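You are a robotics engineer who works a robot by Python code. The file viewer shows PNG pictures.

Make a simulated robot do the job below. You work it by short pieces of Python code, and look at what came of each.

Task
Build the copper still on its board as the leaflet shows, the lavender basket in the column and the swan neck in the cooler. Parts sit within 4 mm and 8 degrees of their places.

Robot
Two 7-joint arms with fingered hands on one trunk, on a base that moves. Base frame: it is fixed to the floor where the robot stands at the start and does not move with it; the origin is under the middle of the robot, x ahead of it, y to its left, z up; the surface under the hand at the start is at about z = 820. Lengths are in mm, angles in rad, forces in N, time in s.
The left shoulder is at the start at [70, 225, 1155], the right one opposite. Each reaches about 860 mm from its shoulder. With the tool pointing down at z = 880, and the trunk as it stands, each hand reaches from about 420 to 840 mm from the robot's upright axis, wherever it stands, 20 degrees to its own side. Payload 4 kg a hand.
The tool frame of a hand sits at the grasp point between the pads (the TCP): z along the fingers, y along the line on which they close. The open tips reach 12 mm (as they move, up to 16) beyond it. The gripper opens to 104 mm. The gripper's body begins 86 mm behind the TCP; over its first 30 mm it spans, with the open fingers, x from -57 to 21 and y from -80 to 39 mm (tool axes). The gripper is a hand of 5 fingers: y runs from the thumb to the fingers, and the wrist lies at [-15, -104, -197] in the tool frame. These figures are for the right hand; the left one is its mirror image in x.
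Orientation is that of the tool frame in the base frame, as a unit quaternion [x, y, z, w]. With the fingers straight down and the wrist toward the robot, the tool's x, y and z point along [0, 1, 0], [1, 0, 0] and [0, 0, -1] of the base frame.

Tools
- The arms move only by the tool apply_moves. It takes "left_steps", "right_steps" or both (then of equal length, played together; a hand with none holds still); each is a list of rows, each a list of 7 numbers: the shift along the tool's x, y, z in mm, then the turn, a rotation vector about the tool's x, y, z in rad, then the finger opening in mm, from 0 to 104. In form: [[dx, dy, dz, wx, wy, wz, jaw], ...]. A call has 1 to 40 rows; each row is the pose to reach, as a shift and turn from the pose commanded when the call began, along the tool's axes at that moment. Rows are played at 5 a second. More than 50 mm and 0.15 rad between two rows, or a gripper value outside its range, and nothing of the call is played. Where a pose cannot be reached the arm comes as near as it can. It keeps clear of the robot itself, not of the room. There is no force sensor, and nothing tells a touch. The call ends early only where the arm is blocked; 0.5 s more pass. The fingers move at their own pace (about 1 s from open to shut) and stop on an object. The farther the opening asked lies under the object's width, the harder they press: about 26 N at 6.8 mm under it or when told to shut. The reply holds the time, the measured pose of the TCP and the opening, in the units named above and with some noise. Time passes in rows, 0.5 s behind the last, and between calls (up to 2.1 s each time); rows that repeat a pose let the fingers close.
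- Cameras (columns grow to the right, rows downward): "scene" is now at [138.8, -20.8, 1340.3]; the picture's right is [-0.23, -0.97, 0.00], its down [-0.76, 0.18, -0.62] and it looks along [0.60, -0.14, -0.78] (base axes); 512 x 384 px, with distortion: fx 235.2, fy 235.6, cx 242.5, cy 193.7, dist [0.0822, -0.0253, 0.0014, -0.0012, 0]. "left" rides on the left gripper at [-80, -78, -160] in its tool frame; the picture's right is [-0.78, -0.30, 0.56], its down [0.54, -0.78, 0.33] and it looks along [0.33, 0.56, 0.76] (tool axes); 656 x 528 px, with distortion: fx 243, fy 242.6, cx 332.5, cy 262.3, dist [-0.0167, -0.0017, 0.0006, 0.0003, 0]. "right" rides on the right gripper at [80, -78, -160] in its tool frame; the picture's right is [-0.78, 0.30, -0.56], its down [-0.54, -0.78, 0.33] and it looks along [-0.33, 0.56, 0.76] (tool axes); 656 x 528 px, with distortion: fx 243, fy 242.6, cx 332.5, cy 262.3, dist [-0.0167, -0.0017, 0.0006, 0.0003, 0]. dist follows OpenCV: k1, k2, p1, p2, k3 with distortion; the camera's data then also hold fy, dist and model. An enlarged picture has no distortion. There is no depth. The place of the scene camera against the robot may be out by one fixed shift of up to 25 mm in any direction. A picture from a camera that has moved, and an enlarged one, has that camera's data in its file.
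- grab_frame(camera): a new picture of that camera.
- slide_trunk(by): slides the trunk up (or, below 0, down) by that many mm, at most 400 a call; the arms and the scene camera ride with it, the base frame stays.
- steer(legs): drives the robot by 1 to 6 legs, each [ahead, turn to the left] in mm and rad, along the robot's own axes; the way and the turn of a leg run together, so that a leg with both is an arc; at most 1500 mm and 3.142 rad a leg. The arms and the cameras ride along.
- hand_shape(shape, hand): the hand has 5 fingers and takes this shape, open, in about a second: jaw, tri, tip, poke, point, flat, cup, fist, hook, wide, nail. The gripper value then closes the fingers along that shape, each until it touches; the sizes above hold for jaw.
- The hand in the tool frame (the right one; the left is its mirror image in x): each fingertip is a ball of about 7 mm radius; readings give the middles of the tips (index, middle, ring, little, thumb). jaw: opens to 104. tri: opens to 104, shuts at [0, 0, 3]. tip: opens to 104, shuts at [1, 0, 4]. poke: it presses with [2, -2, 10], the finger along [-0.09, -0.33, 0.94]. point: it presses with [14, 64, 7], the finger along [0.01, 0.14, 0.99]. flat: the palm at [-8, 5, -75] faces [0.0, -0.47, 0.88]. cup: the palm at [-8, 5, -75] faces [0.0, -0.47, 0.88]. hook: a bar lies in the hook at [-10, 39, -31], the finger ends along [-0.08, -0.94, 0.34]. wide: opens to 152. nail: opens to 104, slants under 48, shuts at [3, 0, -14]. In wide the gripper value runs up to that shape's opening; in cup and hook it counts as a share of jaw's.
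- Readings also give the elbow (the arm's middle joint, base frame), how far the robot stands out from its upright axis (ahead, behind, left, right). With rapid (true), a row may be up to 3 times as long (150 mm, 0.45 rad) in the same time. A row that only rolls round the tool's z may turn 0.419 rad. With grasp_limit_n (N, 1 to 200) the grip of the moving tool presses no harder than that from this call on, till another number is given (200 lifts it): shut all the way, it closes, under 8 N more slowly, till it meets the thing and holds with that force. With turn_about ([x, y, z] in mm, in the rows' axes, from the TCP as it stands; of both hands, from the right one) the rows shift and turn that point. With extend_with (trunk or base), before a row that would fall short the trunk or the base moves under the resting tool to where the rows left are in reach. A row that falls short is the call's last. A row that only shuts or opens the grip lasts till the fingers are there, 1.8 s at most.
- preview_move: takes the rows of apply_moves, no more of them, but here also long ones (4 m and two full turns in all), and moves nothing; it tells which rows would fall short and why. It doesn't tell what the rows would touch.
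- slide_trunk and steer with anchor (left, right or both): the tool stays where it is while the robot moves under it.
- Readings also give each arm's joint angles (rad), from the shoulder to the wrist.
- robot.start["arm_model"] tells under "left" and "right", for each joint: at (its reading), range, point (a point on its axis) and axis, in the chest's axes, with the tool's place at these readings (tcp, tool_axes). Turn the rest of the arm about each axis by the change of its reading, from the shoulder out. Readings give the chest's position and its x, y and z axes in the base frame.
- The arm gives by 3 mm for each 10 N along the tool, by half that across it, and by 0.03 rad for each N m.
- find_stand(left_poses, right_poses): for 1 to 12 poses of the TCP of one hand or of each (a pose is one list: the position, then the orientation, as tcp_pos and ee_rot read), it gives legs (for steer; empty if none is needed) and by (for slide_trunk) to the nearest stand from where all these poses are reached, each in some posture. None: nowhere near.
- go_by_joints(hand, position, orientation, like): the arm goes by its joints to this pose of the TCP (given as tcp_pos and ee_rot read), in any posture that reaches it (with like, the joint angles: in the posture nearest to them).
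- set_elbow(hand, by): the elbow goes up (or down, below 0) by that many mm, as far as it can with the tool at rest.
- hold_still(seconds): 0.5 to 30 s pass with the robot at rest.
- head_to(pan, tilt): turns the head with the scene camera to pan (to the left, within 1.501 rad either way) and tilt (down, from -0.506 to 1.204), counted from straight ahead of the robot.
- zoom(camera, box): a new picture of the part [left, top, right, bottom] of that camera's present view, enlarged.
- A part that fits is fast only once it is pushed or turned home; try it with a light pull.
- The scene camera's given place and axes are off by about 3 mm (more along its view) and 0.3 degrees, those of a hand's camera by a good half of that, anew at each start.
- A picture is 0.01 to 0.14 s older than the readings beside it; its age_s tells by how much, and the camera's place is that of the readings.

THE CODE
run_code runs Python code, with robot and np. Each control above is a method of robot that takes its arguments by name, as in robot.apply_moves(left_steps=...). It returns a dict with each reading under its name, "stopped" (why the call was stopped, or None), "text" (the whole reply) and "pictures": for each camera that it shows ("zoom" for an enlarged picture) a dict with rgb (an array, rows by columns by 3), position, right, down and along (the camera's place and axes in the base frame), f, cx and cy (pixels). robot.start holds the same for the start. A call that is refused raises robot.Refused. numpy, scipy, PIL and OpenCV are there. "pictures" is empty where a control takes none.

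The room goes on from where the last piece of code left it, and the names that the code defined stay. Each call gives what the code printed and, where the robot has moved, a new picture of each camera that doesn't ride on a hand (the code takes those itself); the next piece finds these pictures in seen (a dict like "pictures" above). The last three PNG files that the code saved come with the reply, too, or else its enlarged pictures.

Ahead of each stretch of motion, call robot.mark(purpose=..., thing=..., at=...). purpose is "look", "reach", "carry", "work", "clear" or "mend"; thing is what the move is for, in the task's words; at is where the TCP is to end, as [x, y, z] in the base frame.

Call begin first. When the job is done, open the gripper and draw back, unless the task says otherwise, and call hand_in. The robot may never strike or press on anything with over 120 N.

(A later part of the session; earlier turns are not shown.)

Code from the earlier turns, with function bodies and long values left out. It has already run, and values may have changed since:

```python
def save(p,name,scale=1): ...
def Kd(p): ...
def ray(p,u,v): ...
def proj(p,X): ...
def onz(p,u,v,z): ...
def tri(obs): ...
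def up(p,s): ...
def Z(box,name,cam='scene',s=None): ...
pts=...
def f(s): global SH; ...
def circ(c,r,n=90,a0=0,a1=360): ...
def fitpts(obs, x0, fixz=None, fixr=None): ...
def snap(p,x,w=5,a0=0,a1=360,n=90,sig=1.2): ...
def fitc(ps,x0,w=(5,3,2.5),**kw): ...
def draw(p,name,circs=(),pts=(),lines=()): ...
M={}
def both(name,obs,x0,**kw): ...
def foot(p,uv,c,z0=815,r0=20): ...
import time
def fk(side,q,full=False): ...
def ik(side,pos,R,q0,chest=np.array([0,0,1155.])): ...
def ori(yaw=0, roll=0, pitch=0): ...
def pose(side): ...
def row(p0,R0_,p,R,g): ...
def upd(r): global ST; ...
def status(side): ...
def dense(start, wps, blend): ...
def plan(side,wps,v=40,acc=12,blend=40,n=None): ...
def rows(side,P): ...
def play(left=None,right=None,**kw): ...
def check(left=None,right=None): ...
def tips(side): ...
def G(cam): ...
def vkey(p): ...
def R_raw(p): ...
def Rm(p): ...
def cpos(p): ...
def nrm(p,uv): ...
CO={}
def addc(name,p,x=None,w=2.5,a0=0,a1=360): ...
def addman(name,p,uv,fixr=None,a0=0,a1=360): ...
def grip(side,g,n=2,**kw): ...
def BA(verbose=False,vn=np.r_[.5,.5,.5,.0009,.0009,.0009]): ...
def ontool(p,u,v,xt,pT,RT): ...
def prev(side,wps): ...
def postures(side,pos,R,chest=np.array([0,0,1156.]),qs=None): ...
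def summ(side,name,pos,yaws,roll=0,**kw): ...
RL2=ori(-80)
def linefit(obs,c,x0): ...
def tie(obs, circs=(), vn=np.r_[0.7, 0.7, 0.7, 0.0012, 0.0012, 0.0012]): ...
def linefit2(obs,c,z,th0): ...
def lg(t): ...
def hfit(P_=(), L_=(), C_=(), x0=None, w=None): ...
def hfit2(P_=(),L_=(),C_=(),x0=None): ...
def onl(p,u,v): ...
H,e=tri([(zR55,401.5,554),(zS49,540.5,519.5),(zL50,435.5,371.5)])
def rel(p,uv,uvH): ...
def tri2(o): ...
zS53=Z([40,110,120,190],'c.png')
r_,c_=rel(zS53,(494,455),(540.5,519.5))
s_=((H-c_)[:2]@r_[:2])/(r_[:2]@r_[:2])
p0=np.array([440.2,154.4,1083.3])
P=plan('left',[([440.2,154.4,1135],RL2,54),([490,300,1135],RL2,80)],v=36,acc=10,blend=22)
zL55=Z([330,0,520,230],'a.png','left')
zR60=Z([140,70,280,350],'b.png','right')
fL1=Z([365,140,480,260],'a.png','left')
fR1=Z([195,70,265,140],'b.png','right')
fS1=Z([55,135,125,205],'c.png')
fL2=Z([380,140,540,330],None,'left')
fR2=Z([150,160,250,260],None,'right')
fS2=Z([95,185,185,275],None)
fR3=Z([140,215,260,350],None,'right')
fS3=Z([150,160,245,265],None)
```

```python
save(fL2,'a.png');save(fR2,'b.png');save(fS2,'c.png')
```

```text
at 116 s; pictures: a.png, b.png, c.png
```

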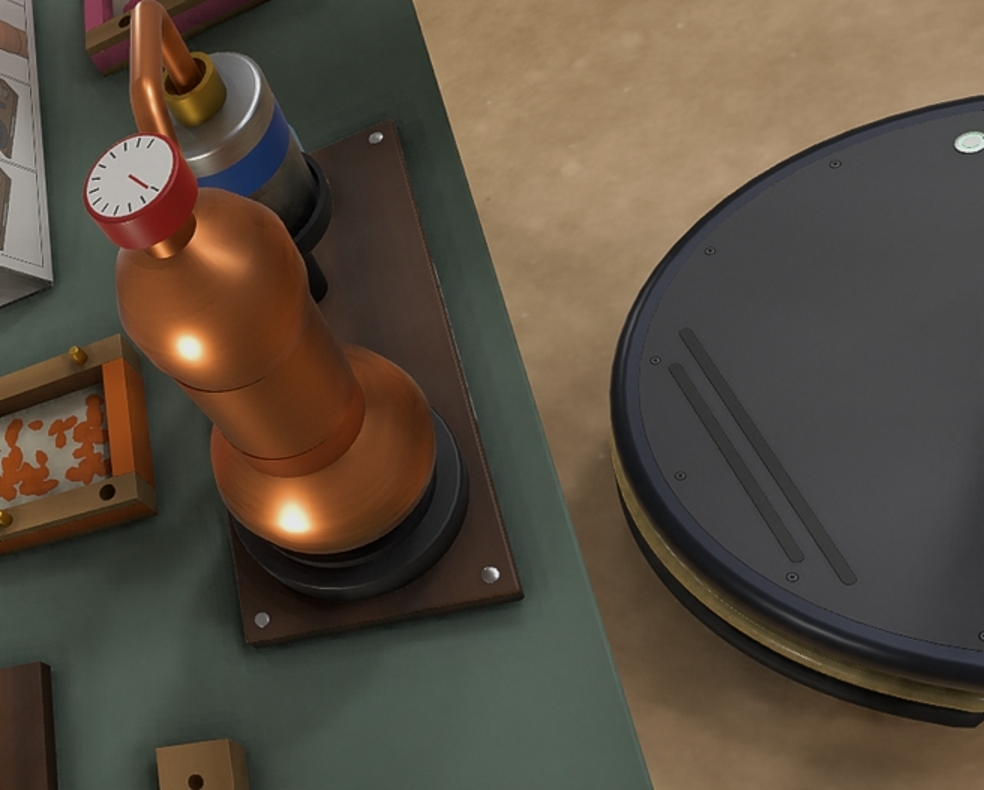

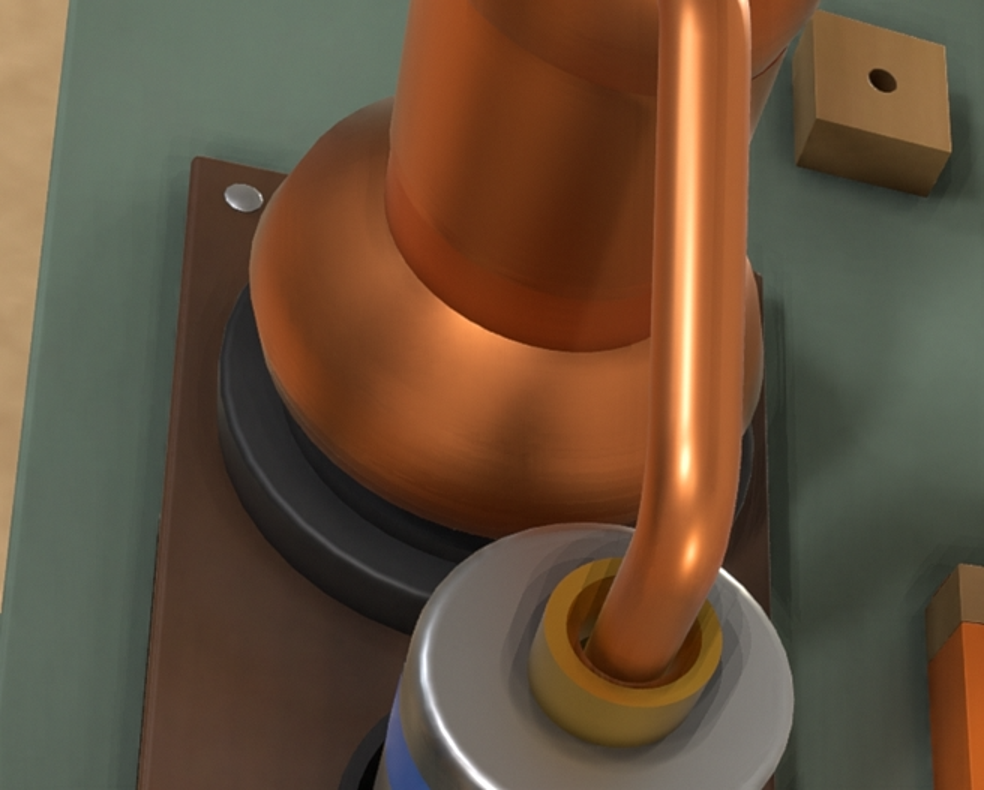

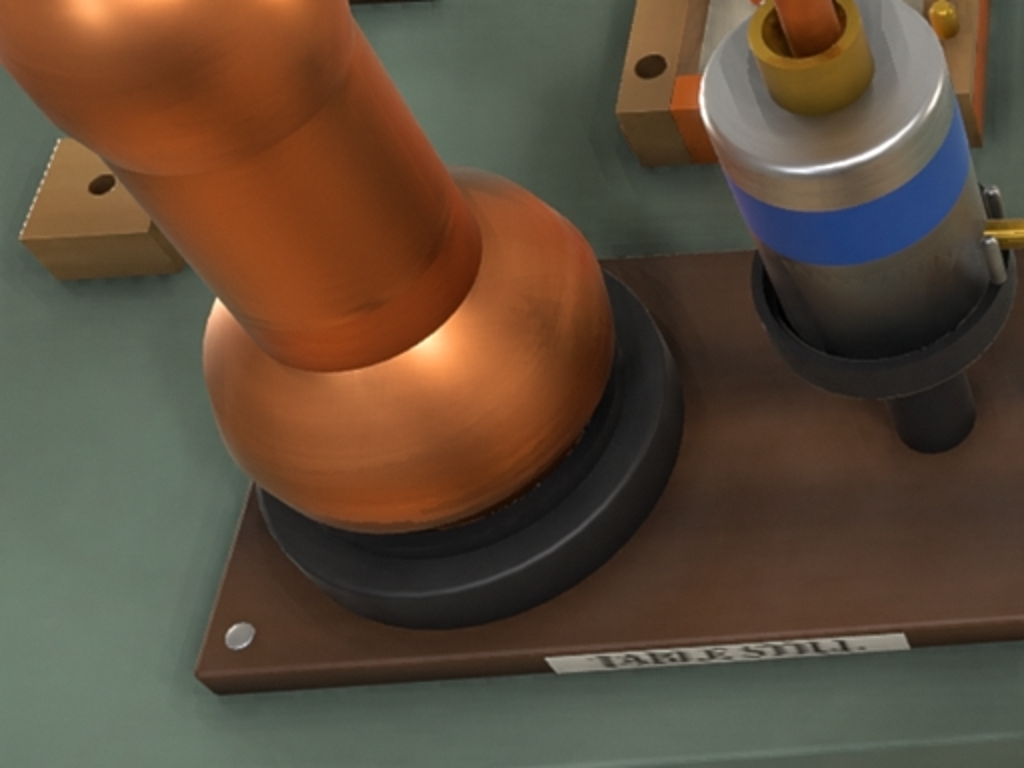

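```python
save(fR3,'a.png');save(fS3,'b.png')
```

```text
at 116 s; pictures: a.png, b.png
```

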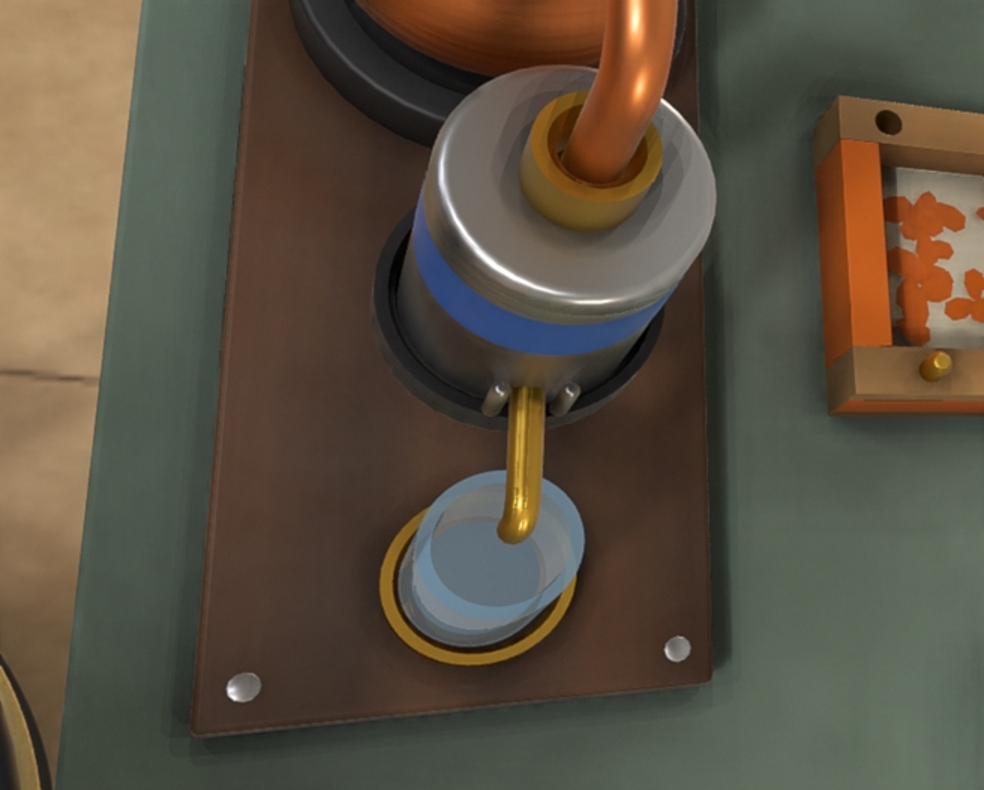

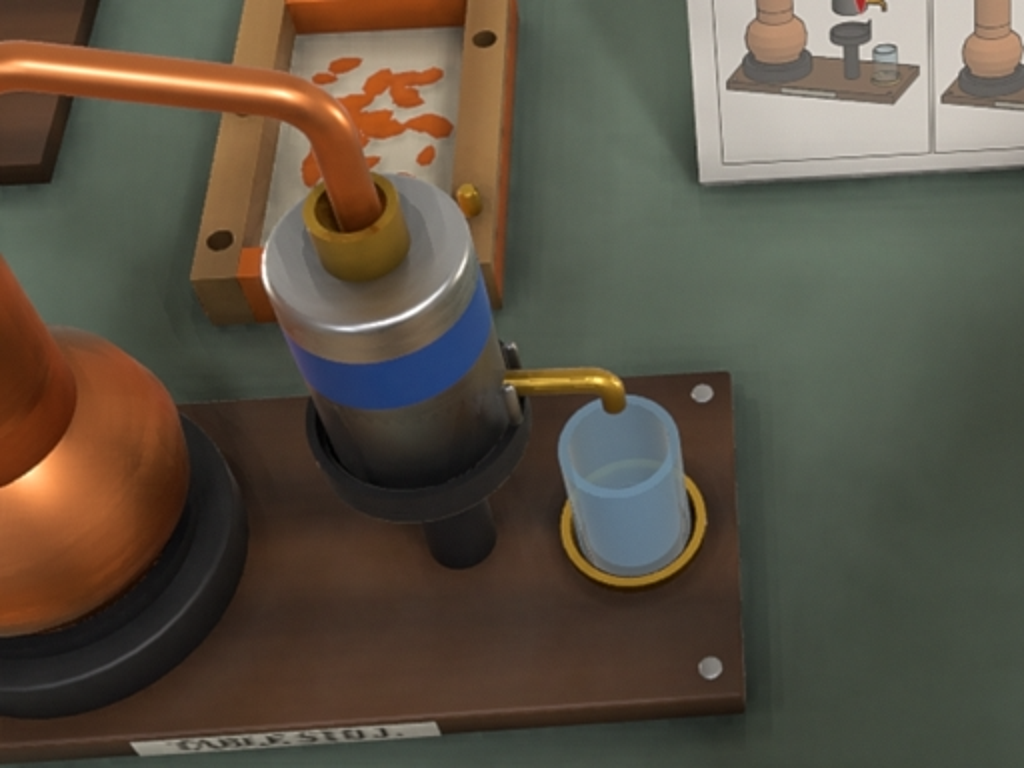

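```python
pts['sNR']+=[(fL1,558,213),(fL2,376,137.5),(fR3,243.5,687.5),(fS3,710,667.5)]
pts['sFR']+=[(fR3,677.5,649),(fS3,702.5,393.5)]
pts['sNL']+=[(fL2,490.5,574.5),(fR2,243.5,197.5),(fS2,239.5,636)]
pts['sFL']+=[(fL2,262.5,620)]
pts['holeN']+=[(fL1,131,776),(fL2,107.5,492),(fR3,889,122.5),(fS2,650.5,66),(fS3,220,240)]
pts['holeF']+=[(fS3,484,38.5),(zR60,786,592)]
pts['lid2']+=[(fS1,761,262),(zR60,799.5,352)]; pts['lidhole']+=[(zR60,706.5,276)]
pts['leafL']+=[(fS3,722,163)]; pts['pk1']+=[(zL55,307,504)]; pts['enf1']+=[(zL55,382,352)]; pts['enf2']+=[(zL55,368,283)]
pts['blkhole']=[(fL2,195.5,782),(fR2,882.5,80.5),(fS2,102.5,184.5)]
pts['dialF']=[(fL1,166,272),(fR1,516.5,298.5),(fS1,384,241.5)]
def newc(name,obs,x0,arcs=None):
    x,e=fitpts(obs,x0); M[name]=x; CO[name]=[]
    for p,uv in obs:
        Q=np.array([onz(p,u,v,x[2]) for u,v in uv]); a=np.degrees(np.unwrap(np.arctan2(Q[:,1]-x[1],Q[:,0]-x[0])))
        s_=snap(p,x,4,a.min(),a.max()-.01,n=30); CO[name].append((p,np.array(s_ if len(s_)>8 else uv,float)))
    print(name,x,round(e,2))
newc('base',[(fS2,[(300,572),(360,615),(440,629),(530,608),(610,558),(665,488),(684,415)]),(fR2,[(218,420),(240,500),(300,574),(400,629)]),(fL2,[(270,577),(335,599),(400,582),(450,537),(468,485)])],[442,157,835,53])
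newc('neckB',[(fS2,[(275,359),(330,372),(400,353),(455,308),(481,250)]),(fR2,[(387,215),(420,278),(490,330),(580,352),(645,342)]),(fL1,[(370,742),(420,753),(480,732),(525,688),(541,635)])],[441,157,923,27])
newc('nipB',[(fS1,[(428,426),(462,435),(510,422),(543,396),(552,370)]),(fR1,[(350,505),(370,556),(430,603),(495,620),(540,602)]),(fL1,[(195,396),(220,405),(252,388),(272,352)])],[439,155,1060,8.5])
newc('face',[(fS1,[(272,275),(340,312),(440,281),(490,215),(440,173),(340,193),(285,240)]),(fR1,[(356,230),(420,345),(595,425),(668,365),(570,222),(415,171),(365,195)]),(fL1,[(99,300),(140,340),(215,302),(236,245),(195,208),(125,243),(103,280)])],[439,155,1086,13.2])
newc('glassF',[(fS3,[(558,455),(575,485),(615,499),(660,480),(679,440),(660,406)]),(fR3,[(412,560),(440,605),(490,619),(560,592),(585,540),(550,484),(500,470),(440,495)])],[415,-15,887,17.8])
newc('inF',[(fS3,[(302,210),(320,233),(355,237),(390,218),(398,195)]),(fR3,[(530,140),(550,185),(600,201),(648,187),(663,155)]),(fL1,[(225,152),(255,153),(290,125),(302,98),(285,76)])],[423,38,1002,11.5])
t0=time.time();BA();print(time.time()-t0)
```

```text
base [442.67 156.67 838.14  53.29] 0.34
neckB [440.92 155.98 924.91  27.68] 0.49
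nipB [ 439.44  155.66 1058.26    9.08] 0.33
face [ 439.28  155.09 1086.45   13.43] 0.33
glassF [412.65 -15.51 888.51  17.92] 0.2
inF [ 423.69   38.13 1002.36   11.52] 0.31
cost 186.0136188616341 table 821.498162983404
scene [ -5.43   4.   -15.63] [ 0.2  -0.05  0.06] sd [0.63 0.64 1.1 ]
left [ 0.34  0.83 -2.52] [ 0.03 -0.25  0.13] sd [0.63 0.49 0.83]
right [-3.3  -0.74 -2.45] [-0.01  0.05  0.18] sd [0.64 0.52 0.85]
potO [457.06 346.27 908.86  26.96]; potI [457.09 346.3  908.89  23.91]; colO [562.77 336.23 895.13  26.9 ]; colI [562.75 336.24 895.19  23.85]; seatI [442.13 157.28 862.3   37.68]; seatO [442.3  157.47 862.16  41.95]; cupI [423.67  37.92 912.29  26.75]; ringO [414.92 -15.46 840.05  23.05]; ringI [414.8  -15.42 840.02  20.17]; inletO [ 506.08 -114.01  917.06   11.47]; inletI [ 505.94 -114.    917.32    8.72]; glassO [ 451.44 -418.17  873.5    17.84]; pot2O [470.71 289.49 908.84  27.01]; pot2I [470.64 289.54 908.93  23.98]; ctO [ 439.97  155.97 1002.73   27.04]; ctI [ 439.93  156.02 1002.73   23.93]; hO [ 352.63 -519.15  905.      8.05]; hI [ 352.71 -518.9   904.97    3.53]; base [442.28 157.08 835.83  52.06]; neckB [441.06 156.13 923.73  26.97]; nipB [ 439.7   155.33 1058.61    8.96]; face [ 439.51  154.88 1086.84   13.36]; glassF [413.66 -15.44 888.07  17.94]; inF [ 423.75   37.91 1002.58   11.36]; 
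21.96191692352295
at 116 s; pictures: none, as the robot has not moved
```

Request:
hand_in()

```text
Handed in.
```

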